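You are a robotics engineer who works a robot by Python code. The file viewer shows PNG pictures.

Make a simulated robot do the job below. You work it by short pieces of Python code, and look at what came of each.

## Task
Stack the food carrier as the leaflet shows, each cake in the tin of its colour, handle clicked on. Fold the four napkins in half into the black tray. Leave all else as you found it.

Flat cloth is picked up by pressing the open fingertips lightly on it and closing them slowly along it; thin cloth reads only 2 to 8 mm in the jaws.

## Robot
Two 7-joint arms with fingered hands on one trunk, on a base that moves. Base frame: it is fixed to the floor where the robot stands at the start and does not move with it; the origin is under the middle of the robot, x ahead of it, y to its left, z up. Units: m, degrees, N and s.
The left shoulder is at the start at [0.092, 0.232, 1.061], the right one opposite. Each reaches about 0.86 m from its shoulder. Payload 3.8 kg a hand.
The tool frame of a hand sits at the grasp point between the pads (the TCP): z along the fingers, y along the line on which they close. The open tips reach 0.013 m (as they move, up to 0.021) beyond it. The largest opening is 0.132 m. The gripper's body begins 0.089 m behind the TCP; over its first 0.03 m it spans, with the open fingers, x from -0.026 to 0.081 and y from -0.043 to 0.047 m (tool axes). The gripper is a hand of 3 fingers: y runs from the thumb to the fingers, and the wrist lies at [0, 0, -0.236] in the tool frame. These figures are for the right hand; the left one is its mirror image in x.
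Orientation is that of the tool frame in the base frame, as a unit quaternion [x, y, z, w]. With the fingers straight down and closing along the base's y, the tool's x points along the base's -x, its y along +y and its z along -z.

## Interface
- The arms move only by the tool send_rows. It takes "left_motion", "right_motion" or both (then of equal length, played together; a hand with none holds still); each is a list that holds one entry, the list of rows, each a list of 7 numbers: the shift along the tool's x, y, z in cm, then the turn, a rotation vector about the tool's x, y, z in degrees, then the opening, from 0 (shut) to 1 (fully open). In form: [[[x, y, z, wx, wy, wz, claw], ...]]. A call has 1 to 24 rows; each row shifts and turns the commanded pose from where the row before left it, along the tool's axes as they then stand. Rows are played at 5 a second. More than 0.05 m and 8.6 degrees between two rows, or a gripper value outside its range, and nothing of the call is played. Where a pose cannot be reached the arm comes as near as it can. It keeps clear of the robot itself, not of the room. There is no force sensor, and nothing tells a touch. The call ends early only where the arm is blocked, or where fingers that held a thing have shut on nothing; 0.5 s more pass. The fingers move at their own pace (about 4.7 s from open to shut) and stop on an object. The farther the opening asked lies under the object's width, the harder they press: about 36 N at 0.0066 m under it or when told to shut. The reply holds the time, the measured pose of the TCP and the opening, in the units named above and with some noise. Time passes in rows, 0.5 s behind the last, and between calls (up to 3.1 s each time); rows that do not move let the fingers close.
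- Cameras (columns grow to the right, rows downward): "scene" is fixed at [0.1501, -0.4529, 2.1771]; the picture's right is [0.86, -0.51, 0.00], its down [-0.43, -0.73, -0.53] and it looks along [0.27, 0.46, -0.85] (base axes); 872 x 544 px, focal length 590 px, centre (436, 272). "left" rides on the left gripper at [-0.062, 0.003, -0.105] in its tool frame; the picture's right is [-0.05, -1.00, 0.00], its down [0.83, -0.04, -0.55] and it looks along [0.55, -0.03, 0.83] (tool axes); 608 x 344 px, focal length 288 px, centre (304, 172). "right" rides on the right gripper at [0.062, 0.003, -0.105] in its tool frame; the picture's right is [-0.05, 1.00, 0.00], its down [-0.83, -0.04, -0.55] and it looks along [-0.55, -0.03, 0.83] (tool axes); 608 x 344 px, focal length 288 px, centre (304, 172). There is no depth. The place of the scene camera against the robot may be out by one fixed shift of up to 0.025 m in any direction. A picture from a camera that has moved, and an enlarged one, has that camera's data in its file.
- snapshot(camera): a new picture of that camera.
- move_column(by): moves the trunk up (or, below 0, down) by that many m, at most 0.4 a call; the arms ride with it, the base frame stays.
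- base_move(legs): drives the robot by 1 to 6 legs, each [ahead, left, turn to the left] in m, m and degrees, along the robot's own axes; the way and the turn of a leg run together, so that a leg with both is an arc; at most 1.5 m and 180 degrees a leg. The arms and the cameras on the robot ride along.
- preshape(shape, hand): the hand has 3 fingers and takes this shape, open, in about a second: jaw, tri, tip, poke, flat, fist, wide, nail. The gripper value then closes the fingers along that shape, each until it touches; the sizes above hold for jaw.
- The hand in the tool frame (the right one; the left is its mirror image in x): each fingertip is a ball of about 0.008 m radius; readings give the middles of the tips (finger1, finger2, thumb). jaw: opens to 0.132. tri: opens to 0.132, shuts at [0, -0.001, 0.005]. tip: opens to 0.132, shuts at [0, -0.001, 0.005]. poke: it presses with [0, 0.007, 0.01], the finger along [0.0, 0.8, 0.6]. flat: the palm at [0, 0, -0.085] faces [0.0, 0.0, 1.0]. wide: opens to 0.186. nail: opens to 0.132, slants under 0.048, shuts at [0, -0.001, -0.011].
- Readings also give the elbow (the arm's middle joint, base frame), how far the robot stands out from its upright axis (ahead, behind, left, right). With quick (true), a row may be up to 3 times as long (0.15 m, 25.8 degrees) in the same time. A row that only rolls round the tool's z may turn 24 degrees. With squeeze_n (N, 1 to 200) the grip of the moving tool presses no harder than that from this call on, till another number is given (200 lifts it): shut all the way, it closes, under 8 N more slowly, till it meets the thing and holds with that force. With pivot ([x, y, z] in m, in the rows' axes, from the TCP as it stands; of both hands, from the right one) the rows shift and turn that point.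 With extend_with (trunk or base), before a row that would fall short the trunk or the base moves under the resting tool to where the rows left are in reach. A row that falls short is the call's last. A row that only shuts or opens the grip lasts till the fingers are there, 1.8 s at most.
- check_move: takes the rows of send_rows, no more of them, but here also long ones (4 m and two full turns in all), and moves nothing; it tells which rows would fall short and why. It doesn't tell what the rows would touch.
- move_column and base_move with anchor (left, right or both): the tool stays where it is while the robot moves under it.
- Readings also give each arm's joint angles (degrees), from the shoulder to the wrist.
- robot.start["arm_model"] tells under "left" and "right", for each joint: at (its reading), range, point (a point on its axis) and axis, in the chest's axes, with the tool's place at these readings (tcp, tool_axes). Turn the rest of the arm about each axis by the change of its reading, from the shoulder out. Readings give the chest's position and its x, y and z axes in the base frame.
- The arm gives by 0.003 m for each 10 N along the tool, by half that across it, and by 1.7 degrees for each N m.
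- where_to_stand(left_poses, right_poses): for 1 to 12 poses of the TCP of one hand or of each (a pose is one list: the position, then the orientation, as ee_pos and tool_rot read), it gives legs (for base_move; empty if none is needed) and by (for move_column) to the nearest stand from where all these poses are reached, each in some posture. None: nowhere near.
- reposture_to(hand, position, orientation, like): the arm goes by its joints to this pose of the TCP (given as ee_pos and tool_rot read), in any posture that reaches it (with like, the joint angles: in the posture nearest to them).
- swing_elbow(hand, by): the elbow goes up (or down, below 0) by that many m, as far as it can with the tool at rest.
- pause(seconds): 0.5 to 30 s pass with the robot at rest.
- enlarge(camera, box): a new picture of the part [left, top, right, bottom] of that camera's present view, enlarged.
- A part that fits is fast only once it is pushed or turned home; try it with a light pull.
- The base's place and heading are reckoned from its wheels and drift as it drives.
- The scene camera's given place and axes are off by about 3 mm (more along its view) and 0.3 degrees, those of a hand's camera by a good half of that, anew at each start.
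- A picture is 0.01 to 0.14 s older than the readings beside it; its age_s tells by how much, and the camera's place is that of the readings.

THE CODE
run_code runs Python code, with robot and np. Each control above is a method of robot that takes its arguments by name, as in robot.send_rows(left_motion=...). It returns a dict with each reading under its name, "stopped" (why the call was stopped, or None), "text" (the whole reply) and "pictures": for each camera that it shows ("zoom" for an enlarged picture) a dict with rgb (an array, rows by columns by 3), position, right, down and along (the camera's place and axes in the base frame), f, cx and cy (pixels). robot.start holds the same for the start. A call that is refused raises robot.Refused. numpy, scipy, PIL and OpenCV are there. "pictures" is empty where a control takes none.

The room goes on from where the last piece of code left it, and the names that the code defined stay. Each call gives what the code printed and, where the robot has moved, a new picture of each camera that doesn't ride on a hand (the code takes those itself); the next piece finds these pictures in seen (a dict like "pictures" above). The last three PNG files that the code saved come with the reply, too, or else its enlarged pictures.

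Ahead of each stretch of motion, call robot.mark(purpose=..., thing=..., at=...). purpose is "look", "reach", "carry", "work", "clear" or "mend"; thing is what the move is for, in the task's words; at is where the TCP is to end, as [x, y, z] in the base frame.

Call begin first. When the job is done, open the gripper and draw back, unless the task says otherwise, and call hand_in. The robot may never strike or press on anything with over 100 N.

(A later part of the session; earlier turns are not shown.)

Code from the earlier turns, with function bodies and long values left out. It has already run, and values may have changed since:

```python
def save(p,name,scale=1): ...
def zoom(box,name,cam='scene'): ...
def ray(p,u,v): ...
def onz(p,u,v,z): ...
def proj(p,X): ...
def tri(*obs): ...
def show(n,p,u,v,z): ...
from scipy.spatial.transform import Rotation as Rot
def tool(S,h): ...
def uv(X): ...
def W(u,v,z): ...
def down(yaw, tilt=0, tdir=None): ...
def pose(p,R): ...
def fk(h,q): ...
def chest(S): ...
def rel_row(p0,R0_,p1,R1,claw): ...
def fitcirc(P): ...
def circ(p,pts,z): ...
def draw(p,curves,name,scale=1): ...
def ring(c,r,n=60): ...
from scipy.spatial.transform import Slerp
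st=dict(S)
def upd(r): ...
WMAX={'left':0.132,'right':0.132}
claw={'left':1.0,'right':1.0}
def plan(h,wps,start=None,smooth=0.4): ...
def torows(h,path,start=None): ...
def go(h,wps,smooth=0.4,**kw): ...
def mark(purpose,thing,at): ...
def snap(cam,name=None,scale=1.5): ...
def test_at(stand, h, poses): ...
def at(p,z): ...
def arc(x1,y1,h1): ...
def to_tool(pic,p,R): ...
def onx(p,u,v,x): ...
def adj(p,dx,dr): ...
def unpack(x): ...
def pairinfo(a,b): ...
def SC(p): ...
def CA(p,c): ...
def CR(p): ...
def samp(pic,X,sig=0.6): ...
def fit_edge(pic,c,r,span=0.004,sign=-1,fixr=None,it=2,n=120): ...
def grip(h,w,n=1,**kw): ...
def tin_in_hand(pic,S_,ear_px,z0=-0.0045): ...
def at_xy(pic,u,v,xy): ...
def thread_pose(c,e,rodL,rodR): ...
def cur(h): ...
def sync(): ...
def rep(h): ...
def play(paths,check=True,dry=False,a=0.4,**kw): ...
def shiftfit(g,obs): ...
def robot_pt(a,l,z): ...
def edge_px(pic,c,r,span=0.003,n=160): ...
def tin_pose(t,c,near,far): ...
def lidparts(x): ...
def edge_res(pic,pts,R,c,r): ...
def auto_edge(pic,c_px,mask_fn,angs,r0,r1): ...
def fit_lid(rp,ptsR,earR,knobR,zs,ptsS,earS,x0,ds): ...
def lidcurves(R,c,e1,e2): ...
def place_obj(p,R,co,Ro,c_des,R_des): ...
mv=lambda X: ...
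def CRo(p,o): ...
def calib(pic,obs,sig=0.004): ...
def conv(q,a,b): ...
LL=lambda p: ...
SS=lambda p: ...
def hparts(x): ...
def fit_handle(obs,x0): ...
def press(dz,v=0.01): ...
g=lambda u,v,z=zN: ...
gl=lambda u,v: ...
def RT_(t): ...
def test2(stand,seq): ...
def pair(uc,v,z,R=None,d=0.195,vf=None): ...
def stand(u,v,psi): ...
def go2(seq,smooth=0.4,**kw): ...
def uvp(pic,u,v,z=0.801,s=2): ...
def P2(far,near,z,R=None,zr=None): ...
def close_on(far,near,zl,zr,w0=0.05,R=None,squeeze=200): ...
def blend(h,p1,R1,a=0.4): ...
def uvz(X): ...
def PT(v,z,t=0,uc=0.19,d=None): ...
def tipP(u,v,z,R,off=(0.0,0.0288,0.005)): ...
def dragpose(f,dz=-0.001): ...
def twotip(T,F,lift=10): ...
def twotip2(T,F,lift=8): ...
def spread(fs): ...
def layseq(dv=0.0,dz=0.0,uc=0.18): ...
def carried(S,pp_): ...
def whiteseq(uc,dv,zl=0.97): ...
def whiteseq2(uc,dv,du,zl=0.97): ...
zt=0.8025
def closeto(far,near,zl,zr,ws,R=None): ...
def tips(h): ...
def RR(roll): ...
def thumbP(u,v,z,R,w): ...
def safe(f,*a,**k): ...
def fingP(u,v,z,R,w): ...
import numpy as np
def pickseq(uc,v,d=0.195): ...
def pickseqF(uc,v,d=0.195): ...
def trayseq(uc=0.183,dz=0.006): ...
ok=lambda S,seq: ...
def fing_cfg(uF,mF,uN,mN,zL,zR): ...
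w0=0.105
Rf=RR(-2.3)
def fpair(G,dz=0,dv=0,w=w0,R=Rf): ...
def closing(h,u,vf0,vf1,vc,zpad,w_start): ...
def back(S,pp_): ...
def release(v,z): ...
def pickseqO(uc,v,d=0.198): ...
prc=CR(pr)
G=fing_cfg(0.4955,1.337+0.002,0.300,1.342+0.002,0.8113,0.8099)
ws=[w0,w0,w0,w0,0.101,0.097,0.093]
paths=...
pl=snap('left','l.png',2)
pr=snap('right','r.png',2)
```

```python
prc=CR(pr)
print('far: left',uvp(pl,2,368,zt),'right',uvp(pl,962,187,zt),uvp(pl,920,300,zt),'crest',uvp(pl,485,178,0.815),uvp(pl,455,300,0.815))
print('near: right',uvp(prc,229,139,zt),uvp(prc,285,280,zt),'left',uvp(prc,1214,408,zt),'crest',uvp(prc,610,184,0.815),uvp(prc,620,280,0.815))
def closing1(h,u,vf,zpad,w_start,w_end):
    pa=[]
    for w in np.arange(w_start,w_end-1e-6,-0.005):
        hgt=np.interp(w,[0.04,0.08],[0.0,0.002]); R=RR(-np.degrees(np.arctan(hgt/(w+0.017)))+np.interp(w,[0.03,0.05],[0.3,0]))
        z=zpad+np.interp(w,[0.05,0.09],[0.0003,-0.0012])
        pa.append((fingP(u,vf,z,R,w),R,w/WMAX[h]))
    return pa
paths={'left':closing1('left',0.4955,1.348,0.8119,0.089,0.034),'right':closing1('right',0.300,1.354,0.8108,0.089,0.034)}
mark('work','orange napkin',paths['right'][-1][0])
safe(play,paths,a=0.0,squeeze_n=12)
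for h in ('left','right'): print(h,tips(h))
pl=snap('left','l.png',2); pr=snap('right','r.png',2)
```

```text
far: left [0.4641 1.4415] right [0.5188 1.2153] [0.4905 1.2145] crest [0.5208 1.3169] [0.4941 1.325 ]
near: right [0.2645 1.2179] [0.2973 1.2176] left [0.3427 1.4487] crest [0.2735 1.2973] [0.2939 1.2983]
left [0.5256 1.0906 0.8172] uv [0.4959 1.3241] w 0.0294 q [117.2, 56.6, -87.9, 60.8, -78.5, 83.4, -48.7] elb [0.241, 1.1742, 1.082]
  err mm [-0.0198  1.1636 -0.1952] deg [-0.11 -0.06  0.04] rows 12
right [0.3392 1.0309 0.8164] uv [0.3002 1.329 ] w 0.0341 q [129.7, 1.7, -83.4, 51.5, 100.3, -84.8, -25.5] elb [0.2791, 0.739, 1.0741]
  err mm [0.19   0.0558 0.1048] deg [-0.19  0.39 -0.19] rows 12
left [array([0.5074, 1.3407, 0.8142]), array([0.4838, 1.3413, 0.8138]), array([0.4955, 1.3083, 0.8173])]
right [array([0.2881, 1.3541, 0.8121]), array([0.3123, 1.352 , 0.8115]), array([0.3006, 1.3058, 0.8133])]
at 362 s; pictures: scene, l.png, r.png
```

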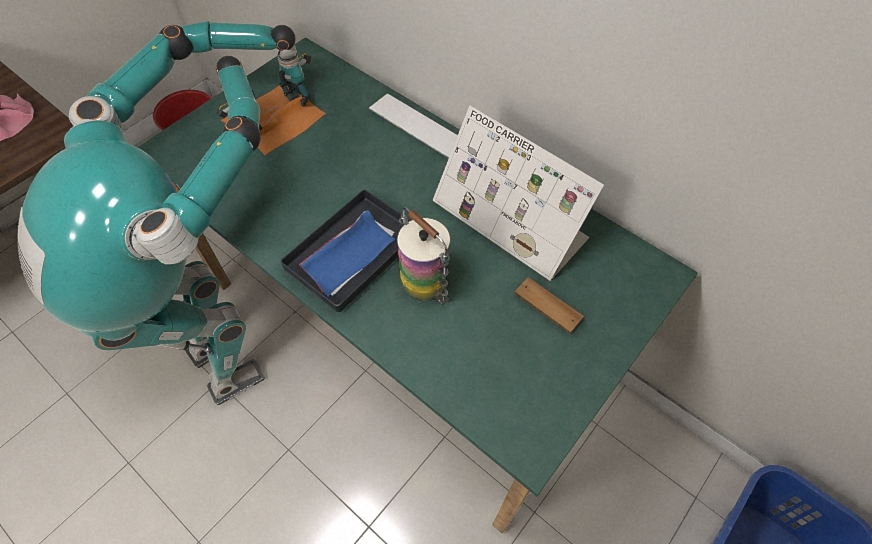

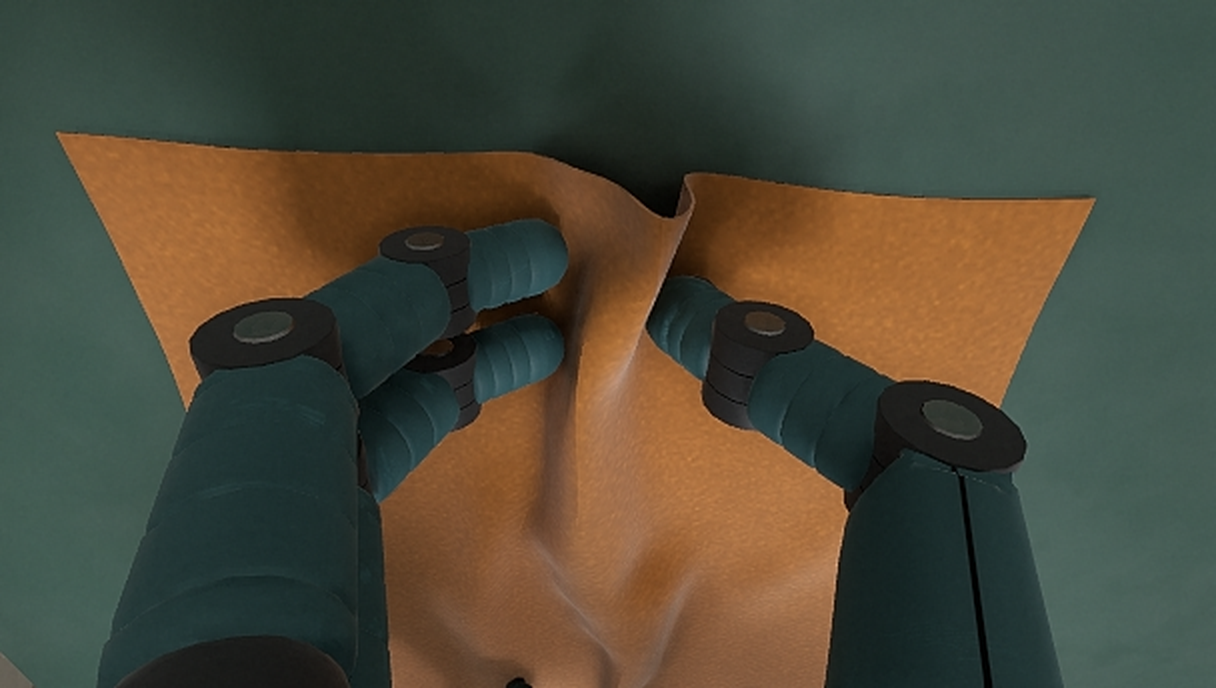

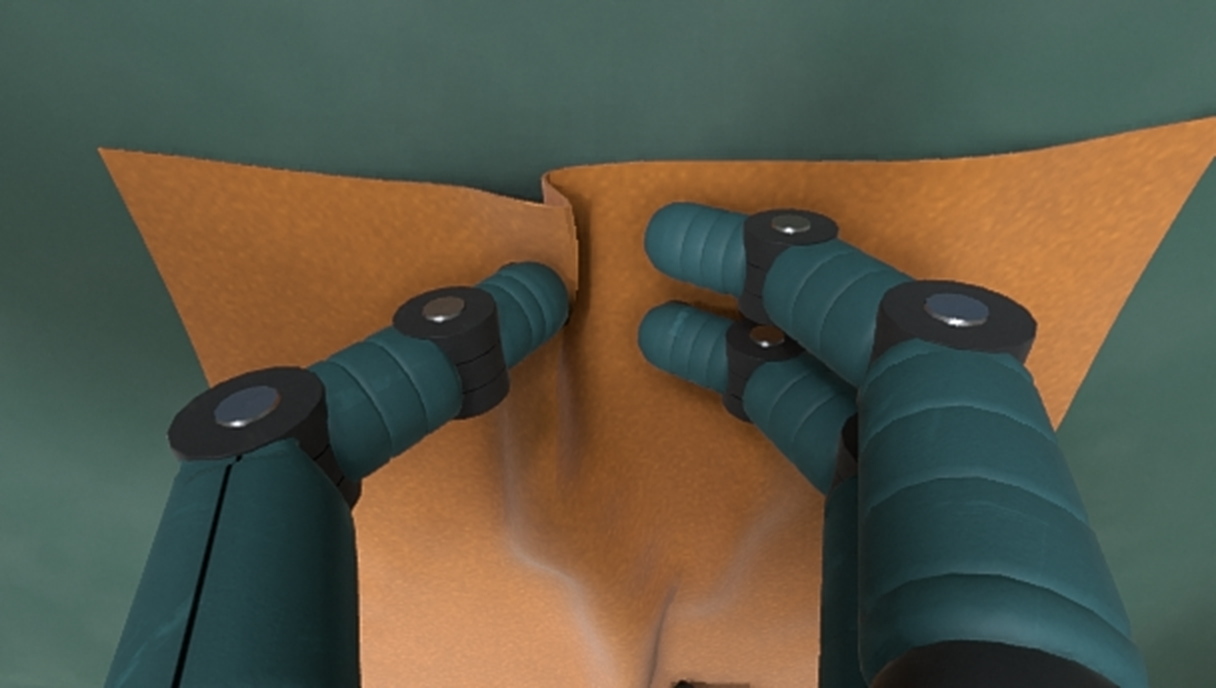

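```python
prc=CR(pr)
print('far: FL',uvp(pl,56,131,zt),uvp(pl,125,280,zt),'FR',uvp(pl,1096,198,zt),uvp(pl,1045,300,zt))
print('near: NR',uvp(prc,97,148,zt),uvp(prc,160,280,zt),'left',uvp(prc,1214,160,zt),uvp(prc,1140,275,zt),'tip',uvp(prc,578,260,0.815),'foot',uvp(prc,545,176,0.805))
z1=zoom([220,70,340,200],'z1.png','right'); z2=zoom([220,270,380,344],'z2.png','left'); z3=zoom([215,75,335,160],'z3.png')
```

```text
far: FL [0.5226 1.4362] [0.4891 1.4363] FR [0.5198 1.2214] [0.495  1.2205]
near: NR [0.2639 1.2263] [0.2934 1.2247] left [0.2789 1.4505] [0.3044 1.4471] tip [0.288  1.3219] foot [0.2738 1.316 ]
at 363 s; pictures: z1.png, z2.png, z3.png
```

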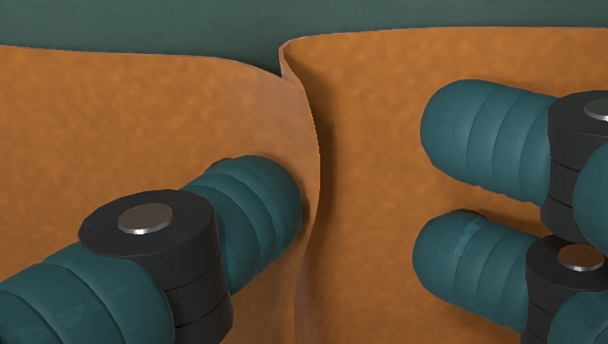

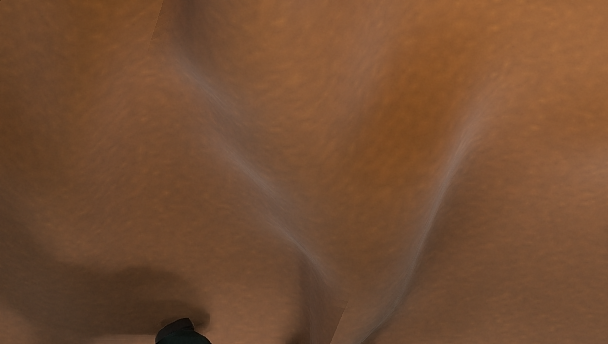

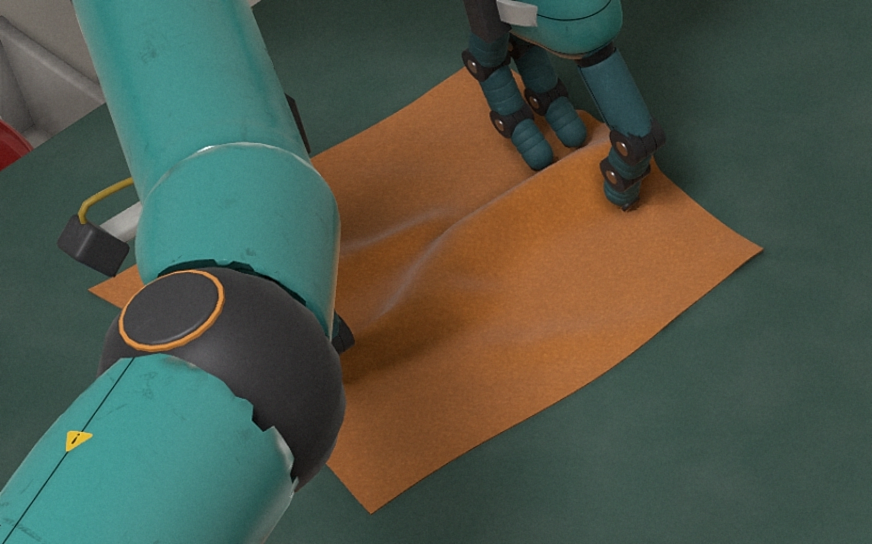

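```python
RLv=RR(0.3)
paL=[(W(0.4955,v,0.8170),RLv,w/0.132) for v,w in ((1.325,0.024),(1.326,0.019),(1.327,0.014),(1.327,0.0),(1.327,0.0),(1.327,0.0),(1.327,0.0),(1.327,0.0))]
paR=[(W(0.300,v,0.8155),RLv,w/0.186) for v,w in ((1.331,0.029),(1.333,0.024),(1.335,0.019),(1.3365,0.014),(1.337,0.0),(1.337,0.0),(1.337,0.0),(1.337,0.0))]
mark('work','orange napkin',paR[-1][0])
safe(play,{'left':paL,'right':paR},a=0.0,squeeze_n=12)
for h in ('left','right'): print(h,tips(h))
pl=snap('left','l.png',2); pr=snap('right','r.png',2)
```

```text
left [0.5244 1.0934 0.8189] uv [0.4957 1.3271] w 0.0 q [117.2, 57.1, -87.8, 61.2, -78.6, 83.5, -48.7] elb [0.2391, 1.1769, 1.083]
  err mm [0.1022 0.1651 1.9   ] deg [-0.04 -0.17  0.04] rows 8
right [0.3359 1.038  0.816 ] uv [0.2994 1.3368] w 0.0021 q [129.9, -0.1, -83.2, 48.9, 100.2, -85.1, -26.1] elb [0.2721, 0.7468, 1.0718]
  err mm [-0.4733 -0.4205  0.5   ] deg [-0.23  0.26 -0.19] rows 8
left [array([0.5077, 1.335 , 0.8131]), array([0.484 , 1.3397, 0.8147]), array([0.4959, 1.3235, 0.8152])]
right [array([0.2873, 1.3421, 0.8133]), array([0.3107, 1.341 , 0.8128]), array([0.3   , 1.3339, 0.8152])]
at 365 s; pictures: scene, l.png, r.png
```

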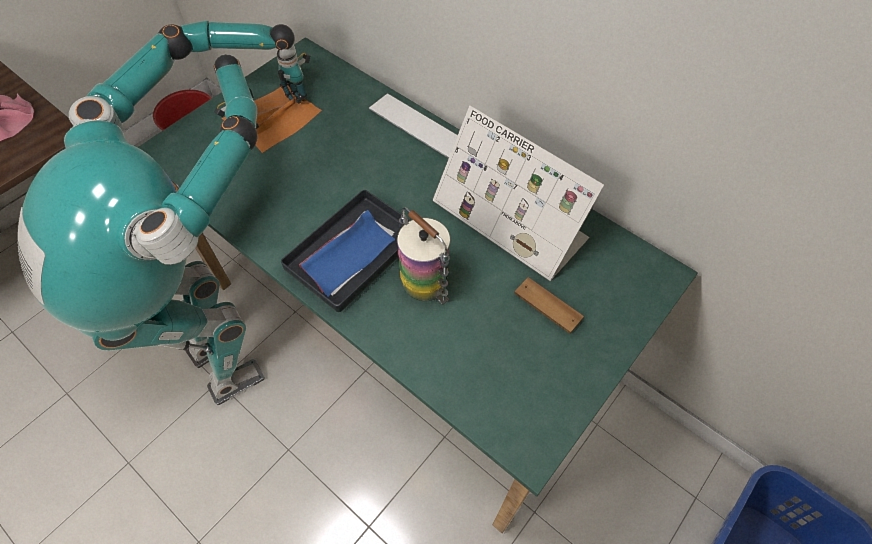

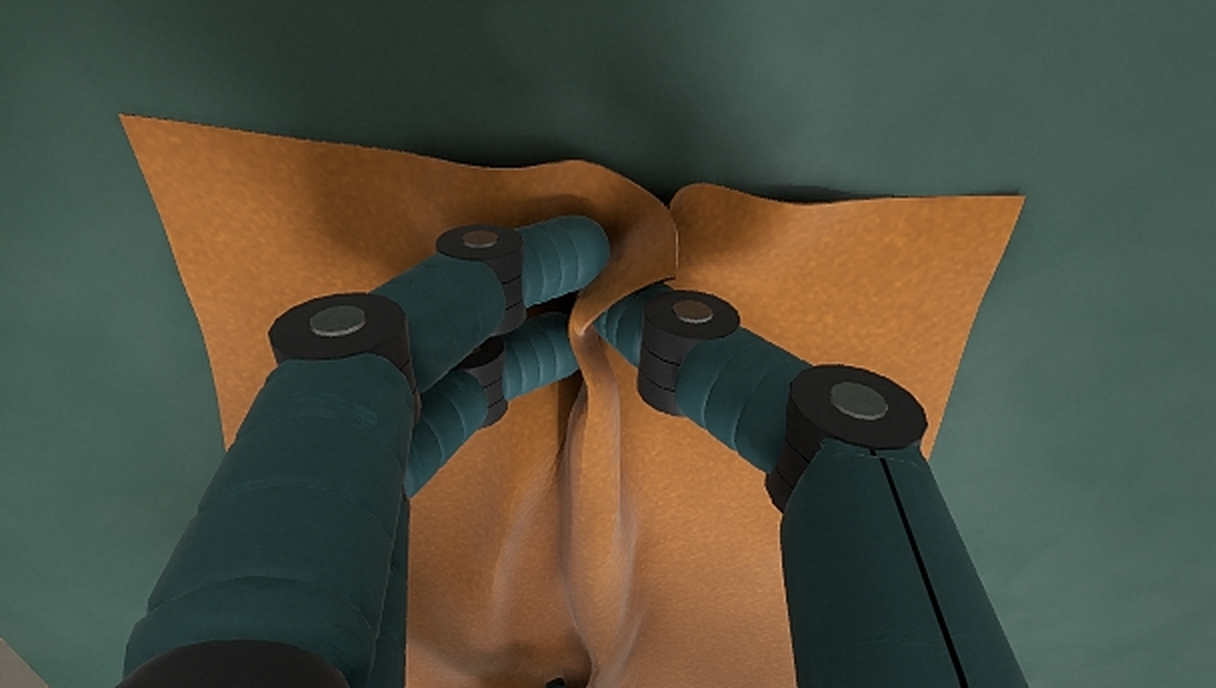

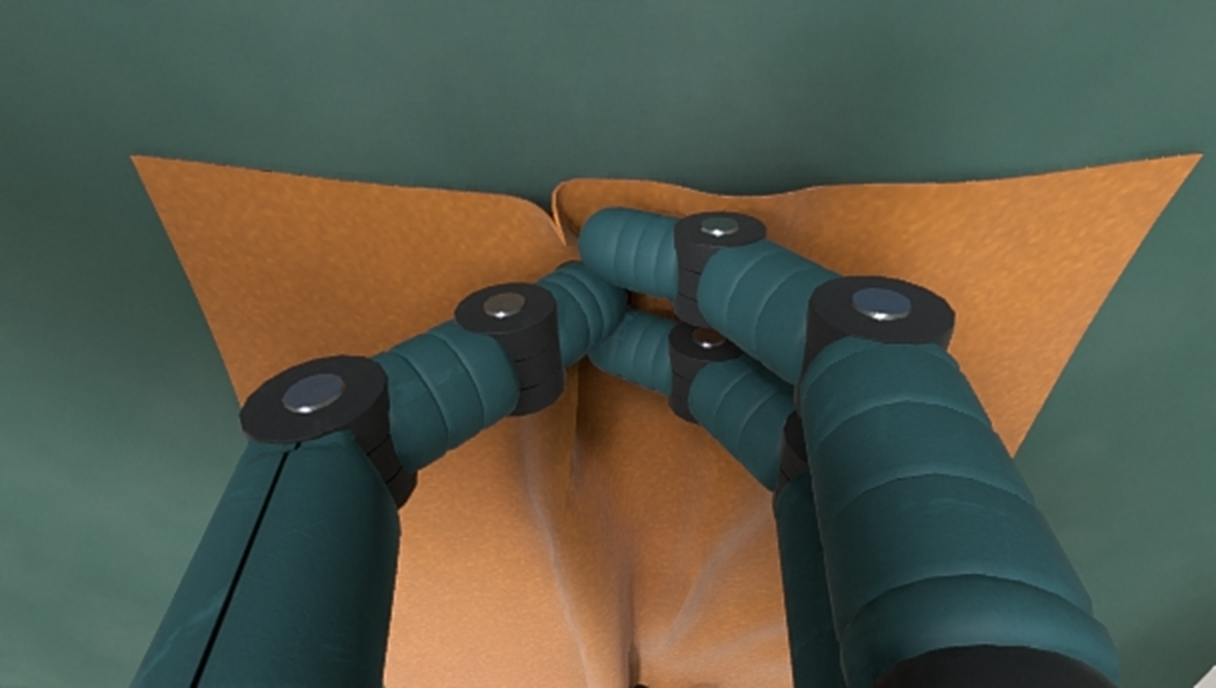

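```python
prc=CR(pr)
print('far: FL',uvp(pl,118,114,zt),uvp(pl,185,280,zt),'FR',uvp(pl,1026,195,zt),uvp(pl,980,300,zt))
print('near: NR',uvp(prc,130,156,zt),uvp(prc,190,290,zt),'NL',uvp(prc,1203,153,zt),uvp(prc,1120,275,zt))
z1=zoom([250,75,360,205],'z1.png','right'); z2=zoom([230,280,340,344],'z2.png','left')
```

```text
far: FL [0.5255 1.4272] [0.4882 1.427 ] FR [0.5189 1.2385] [0.4931 1.2378]
near: NR [0.2653 1.2397] [0.2959 1.238 ] NL [0.2769 1.4558] [0.3037 1.4508]
at 365 s; pictures: z1.png, z2.png
```

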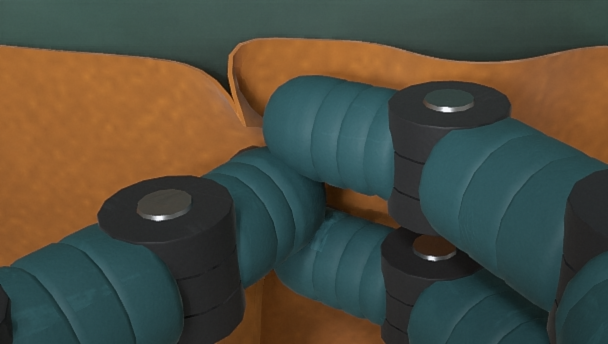

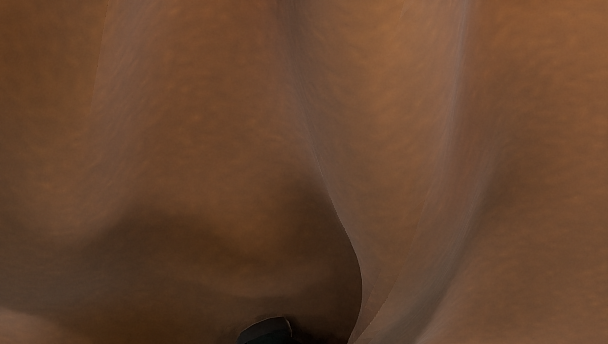

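```python
mark('mend','orange napkin',W(0.300,1.337,0.84))
pc,Rc=cur('right')
pa=[(pc+[0,0,0.002],Rc,0.014/0.186),(pc+[0,0,0.012],Rc,0.02/0.186),(pc+[0,0,0.025],Rc,0.06/0.186),(pc+[0,0,0.03],Rc,0.06/0.186)]
safe(play,{'right':pa},a=0.0); print(st['left_width'],st['right_width'])
pl=snap('left','l.png',2); pr=snap('right','r.png',2)
```

```text
right [0.3364 1.0384 0.8461] uv [0.3   1.337] w 0.059 q [132.4, 0.4, -81.0, 48.2, 101.0, -87.9, -26.5] elb [0.27, 0.747, 1.0871]
  err mm [ 0.0267 -0.0205  0.6   ] deg [-0.23  0.26 -0.19] rows 4
0.0 0.059
at 366 s; pictures: scene, l.png, r.png
```

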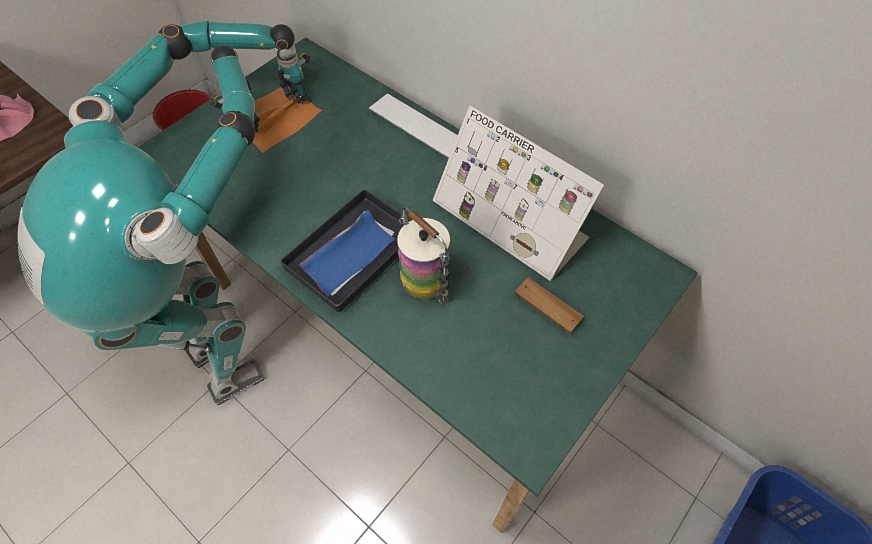

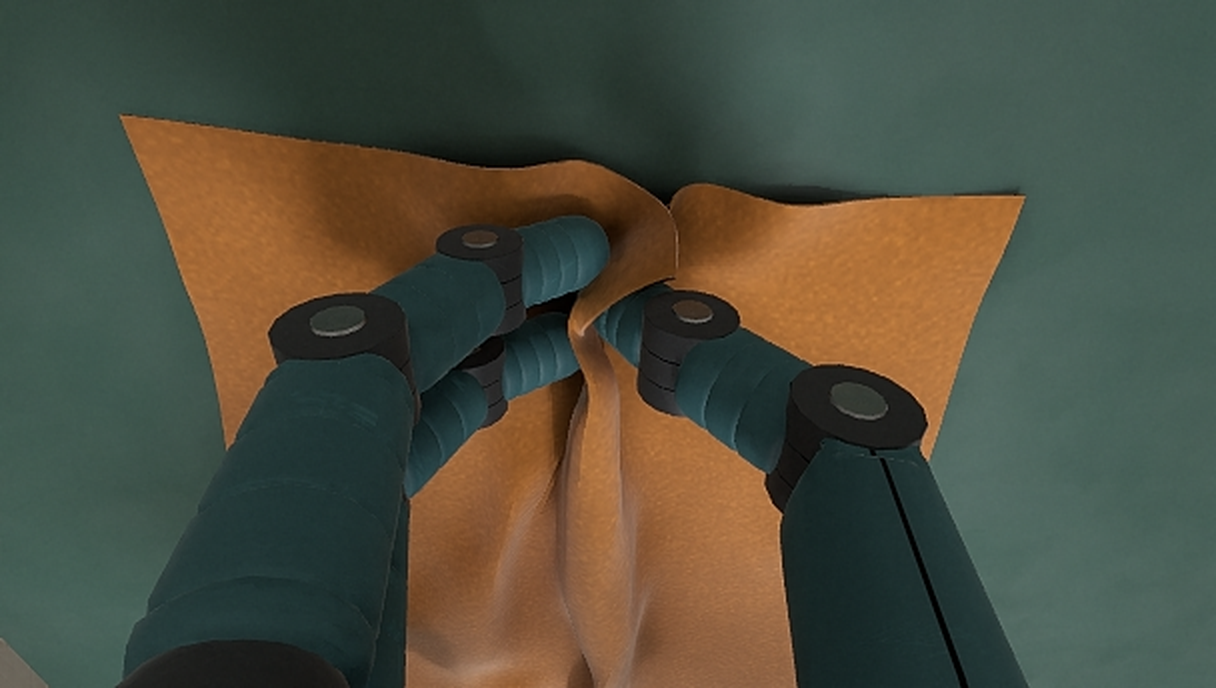

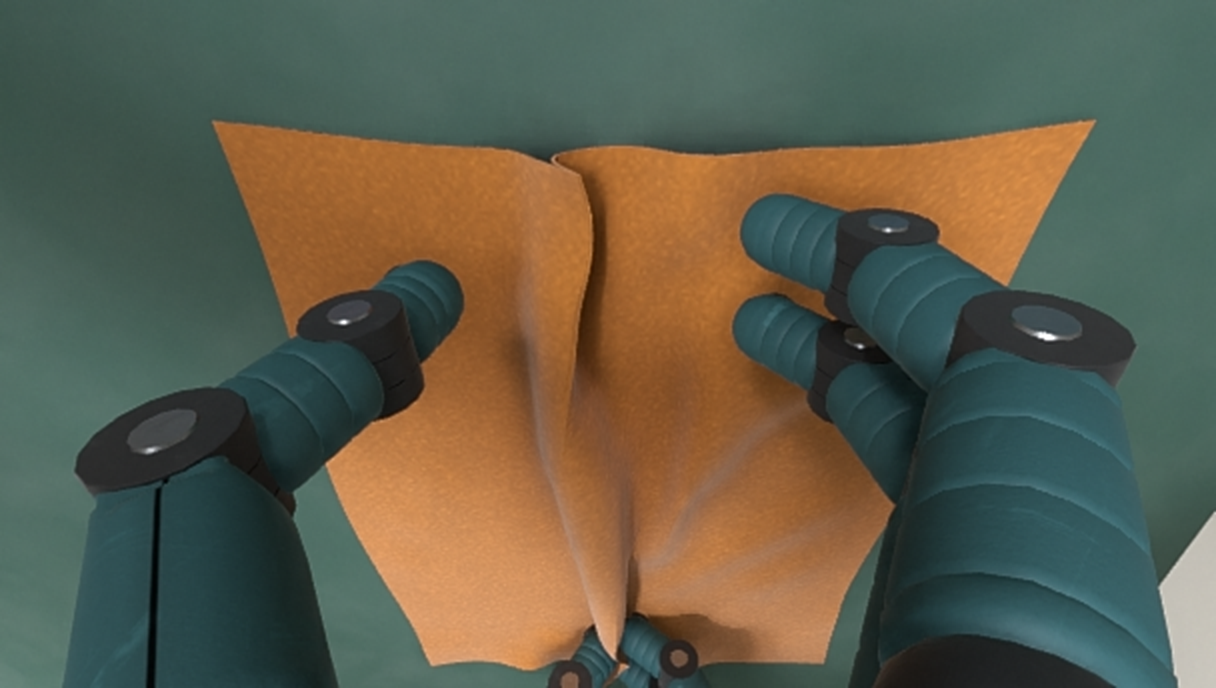

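```python
prc=CR(pr)
print('near: NR',uvp(prc,212,121,zt),uvp(prc,255,240,zt),'NL',uvp(prc,1096,120,zt),uvp(prc,1035,232,zt),'nose',uvp(prc,593,240,0.82),'back foot',uvp(prc,505,240,0.804))
vl=uvp(prc,1035,232,zt)[1]; vf=vl-0.086; print(vf)
R=RR(-1.8); w=0.102; c=w/0.186
pa=[(fingP(0.301,vf,0.842,R,w),R,c)]*1
p0_=cur('right')[0]
pa=plan('right',[(fingP(0.301,vf,0.838,R,w),R,w,0.04),(fingP(0.301,vf,0.822,R,w),R,w,0.04),(fingP(0.301,vf,0.8093,R,w),R,w,0.03)],smooth=0.2)
ws=[w,w,w,0.098,0.094,0.090]
pa+=[(fingP(0.301,vf-0.004*(i+1),0.8093,R,x),R,x/0.186) for i,x in enumerate(ws)]
mark('mend','orange napkin',pa[-1][0])
safe(play,{'right':pa},a=0.0); print(tips('right'),st['left_width'])
pl=snap('left','l.png',2); pr=snap('right','r.png',2)
```

```text
near: NR [0.2653 1.2394] [0.2966 1.2377] NL [0.2773 1.4558] [0.306 1.451] nose [0.2944 1.3319] back foot [0.2998 1.307 ]
1.3650245489542017
right [0.3531 0.9936 0.8176] uv [0.3011 1.2892] w 0.0949 q [128.5, 8.8, -83.9, 61.1, 98.9, -85.3, -23.2] elb [0.3011, 0.7051, 1.0801]
  err mm [-0.2521  0.9232  1.3378] deg [0.4  0.02 0.04] rows 15
[array([0.2894, 1.3461, 0.8107]), array([0.3134, 1.3445, 0.8107]), array([0.3014, 1.2353, 0.815 ])] 0.0
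at 370 s; pictures: scene, l.png, r.png
```

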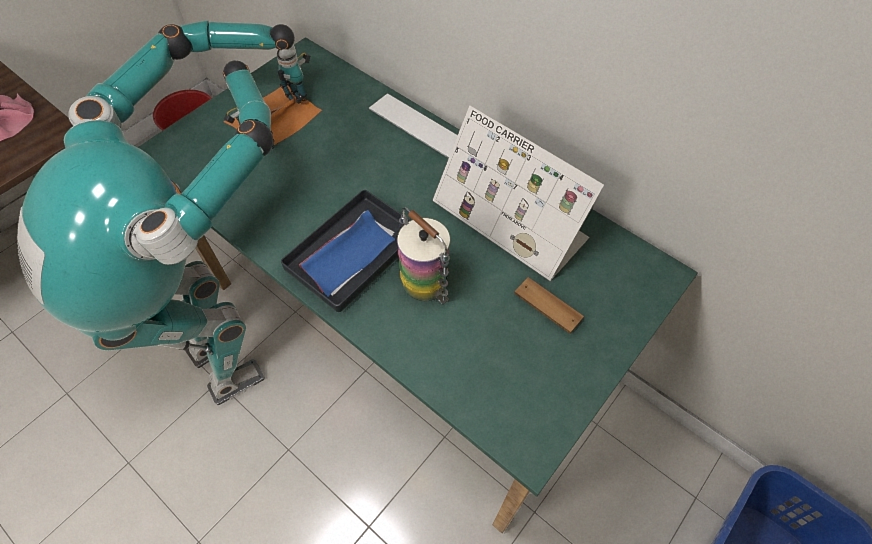

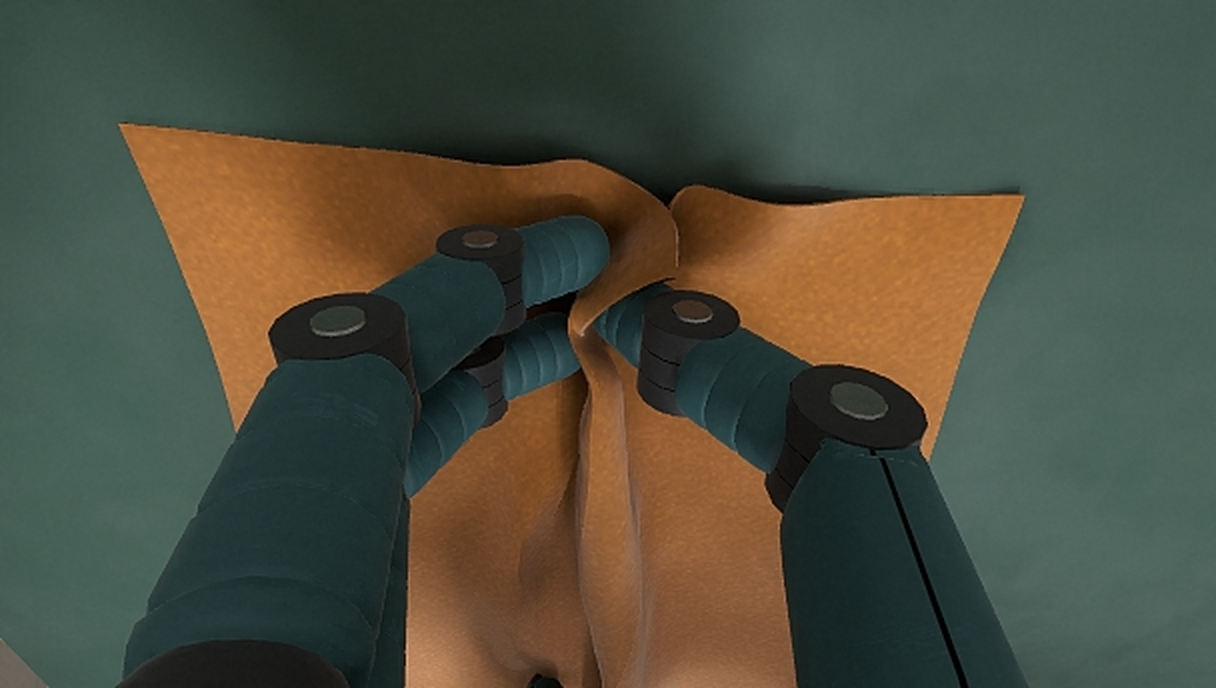

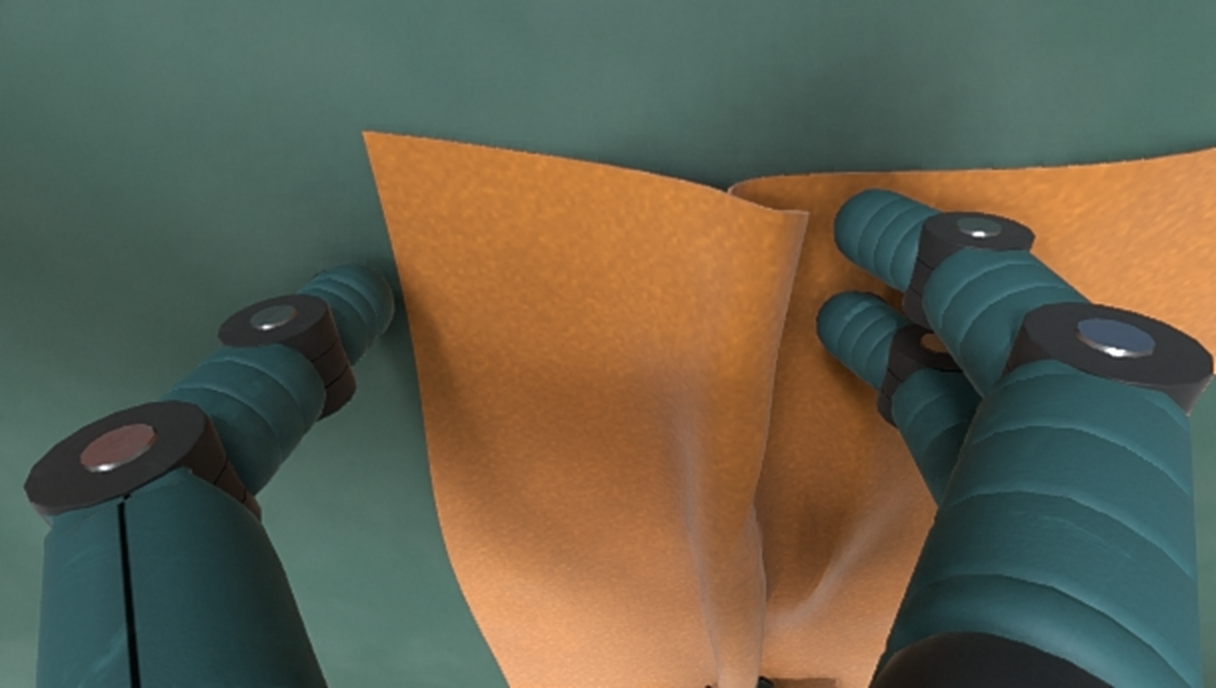

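```python
pa=closing1('right',0.301,1.343,0.8106,0.086,0.031)
mark('work','orange napkin',pa[-1][0])
safe(play,{'right':pa},a=0.0,squeeze_n=12); print(tips('right'),st['left_width'])
pr=snap('right','r.png',2)
```

```text
right [0.3424 1.0228 0.8165] uv [0.3006 1.3203] w 0.0341 q [129.4, 4.0, -83.9, 54.9, 100.0, -84.0, -24.3] elb [0.286, 0.7279, 1.077]
  err mm [-0.6784  0.6031  0.417 ] deg [ 0.09 -0.15 -0.19] rows 12
[array([0.2891, 1.3466, 0.8114]), array([0.3123, 1.3443, 0.8114]), array([0.3006, 1.2955, 0.8122])] 0.0
at 373 s; pictures: scene, r.png
```

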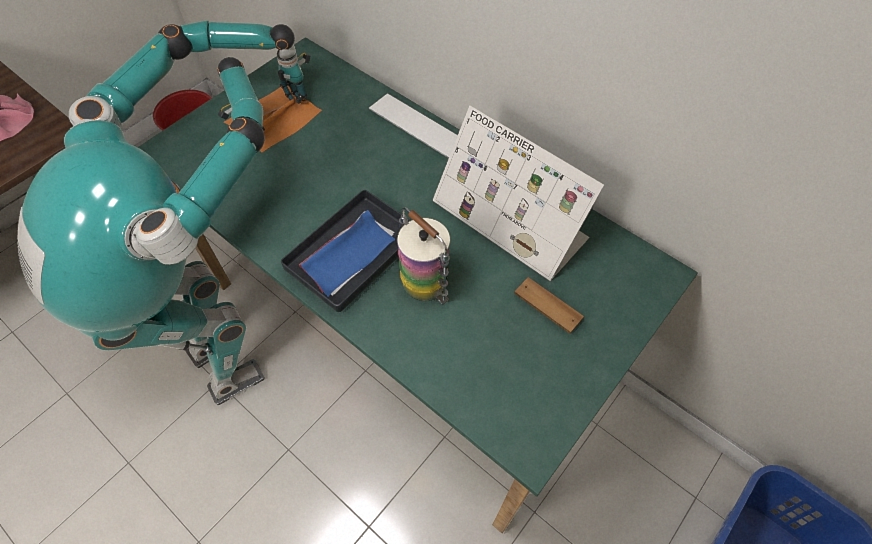

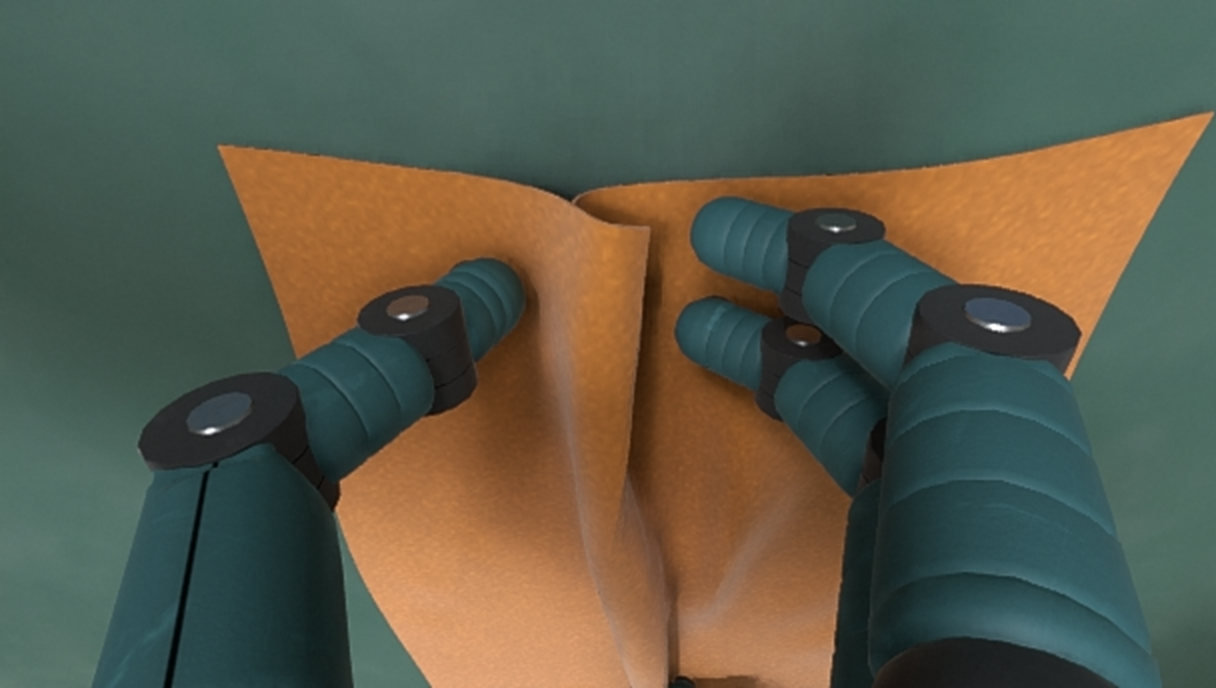

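```python
pa=[]
for w in (0.027,0.023,0.019,0.015):
    R=RR(-2.5); pa.append((fingP(0.301,1.3445,0.8108,R,w),R,w/0.186))
safe(play,{'right':pa},a=0.0,squeeze_n=12); print(tips('right'),st['left_width'])
pr=snap('right','r.png',2); prc=CR(pr)
```

```text
right [0.3399 1.031  0.8172] uv [0.3009 1.3288] w 0.0099 q [130.7, -1.2, -84.2, 47.1, 100.2, -87.2, -26.7] elb [0.267, 0.7521, 1.075]
  err mm [ 0.0336 -0.4259  0.4289] deg [-0.29  0.02 -0.19] rows 4
[array([0.2893, 1.3403, 0.8135]), array([0.3132, 1.3392, 0.8133]), array([0.3008, 1.323 , 0.8167])] 0.0
at 374 s; pictures: scene, r.png
```

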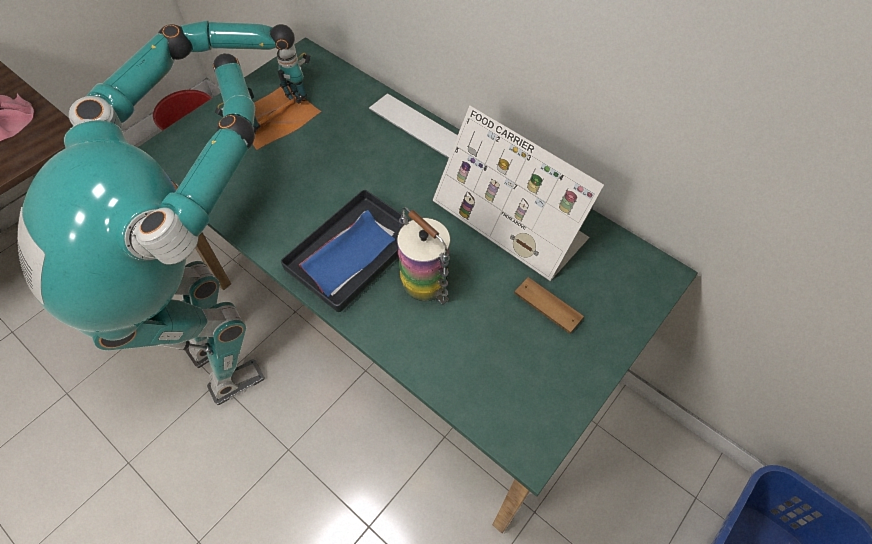

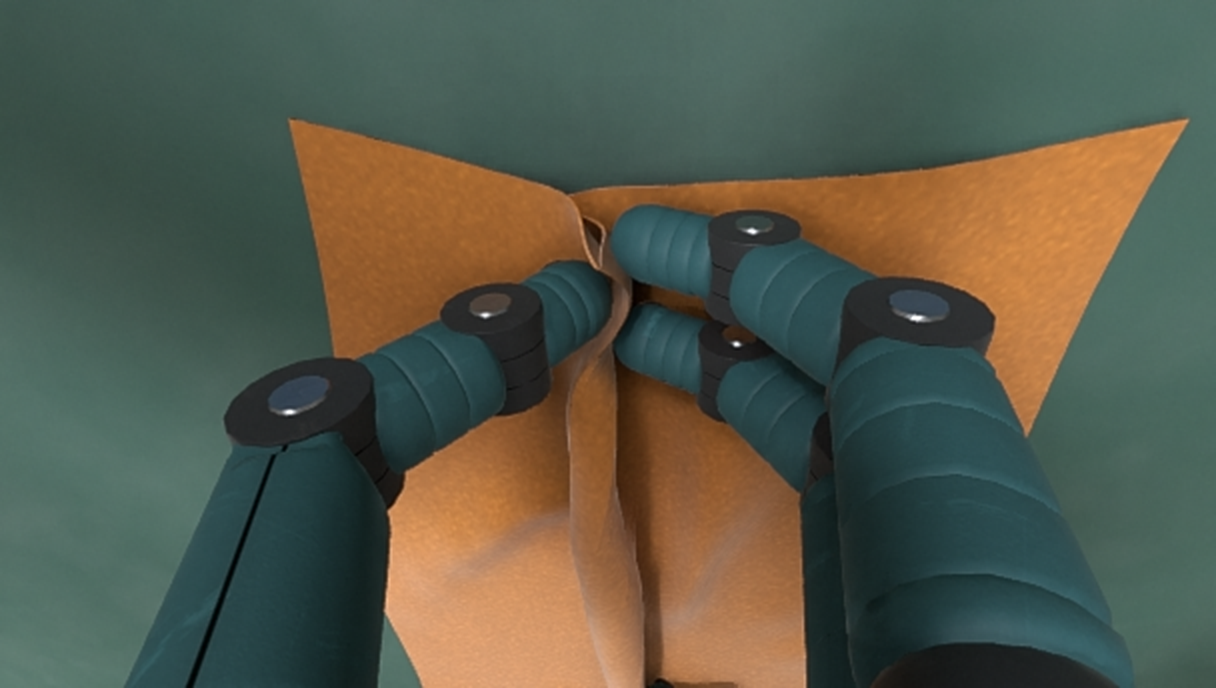

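```python
mark('mend','orange napkin',W(0.301,1.35,0.85))
pc,Rc=cur('right'); R=RR(2.0); w=0.102; c=w/0.186
P=thumbP(0.301,1.292,0.845,R,w)
pa=[(pc+[0,0,0.002],Rc,0.022/0.186),(pc+[0,0,0.012],Rc,0.03/0.186),(pc+[0,0,0.028],Rc,c)]
q=pa[-1][0]
pa+=[(q+(P-q)*i/6,Slerp([0,1],Rot.concatenate([Rc,R]))(i/6),c) for i in range(1,7)]
safe(play,{'right':pa},a=0.0); print(st['left_width'],st['right_width'])
pr=snap('right','r.png',2); prc=CR(pr)
draw(prc,[W(0.301,1.292,0.803)],'r.png',2)
```

```text
right [0.3322 1.0533 0.8513] uv [0.3009 1.3524] w 0.1004 q [132.9, -1.4, -79.8, 45.4, 100.9, -87.1, -27.3] elb [0.2629, 0.7551, 1.088]
  err mm [-0.2453  0.5506  0.2085] deg [ 0.01 -0.22 -0.19] rows 9
0.0 0.1004
at 376 s; pictures: scene, r.png
```

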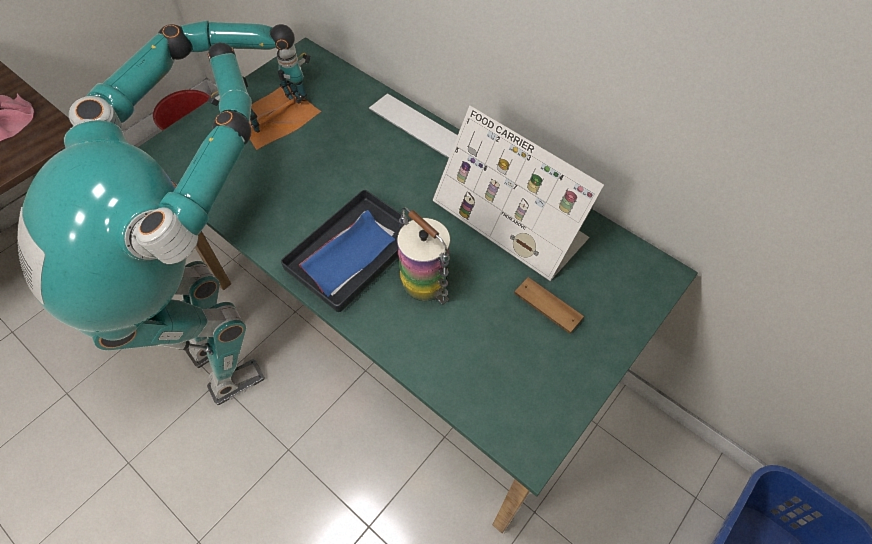

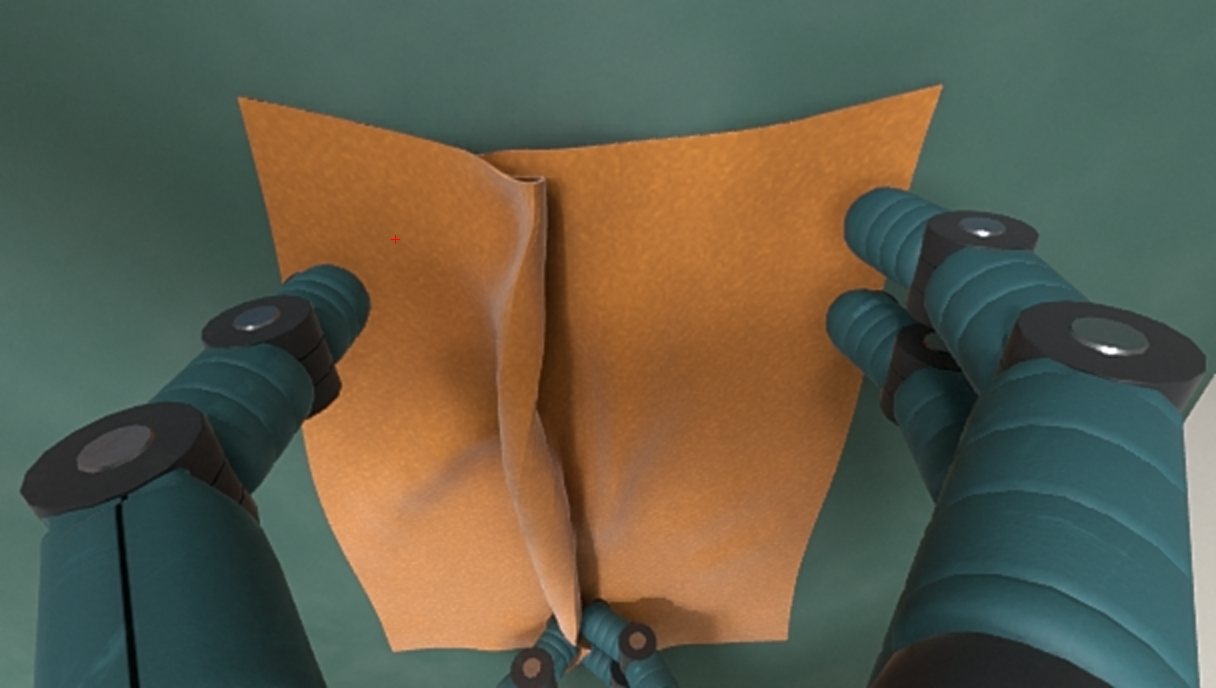

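```python
pa=[(thumbP(0.301,1.293,z,R,w),R,c) for z in (0.832,0.82,0.813,0.8095)]+[(thumbP(0.301,1.293-0.006*i,0.8095,R,w),R,c) for i in range(1,8)]
mark('mend','orange napkin',pa[-1][0])
safe(play,{'right':pa},a=0.0); print(tips('right'),st['left_width'])
pr=snap('right','r.png',2); prc=CR(pr); pl=snap('left','l.png',2)
```

```text
right [0.3457 1.014  0.8162] uv [0.3008 1.3109] w 0.1027 q [128.4, 7.0, -83.2, 58.9, 99.5, -82.9, -23.4] elb [0.2959, 0.714, 1.0761]
  err mm [-0.2216 -0.0274  0.6085] deg [-0.21 -0.25 -0.19] rows 11
[array([0.2893, 1.3709, 0.8132]), array([0.313 , 1.3696, 0.8131]), array([0.3005, 1.2497, 0.8102])] 0.0
at 379 s; pictures: scene, r.png, l.png
```

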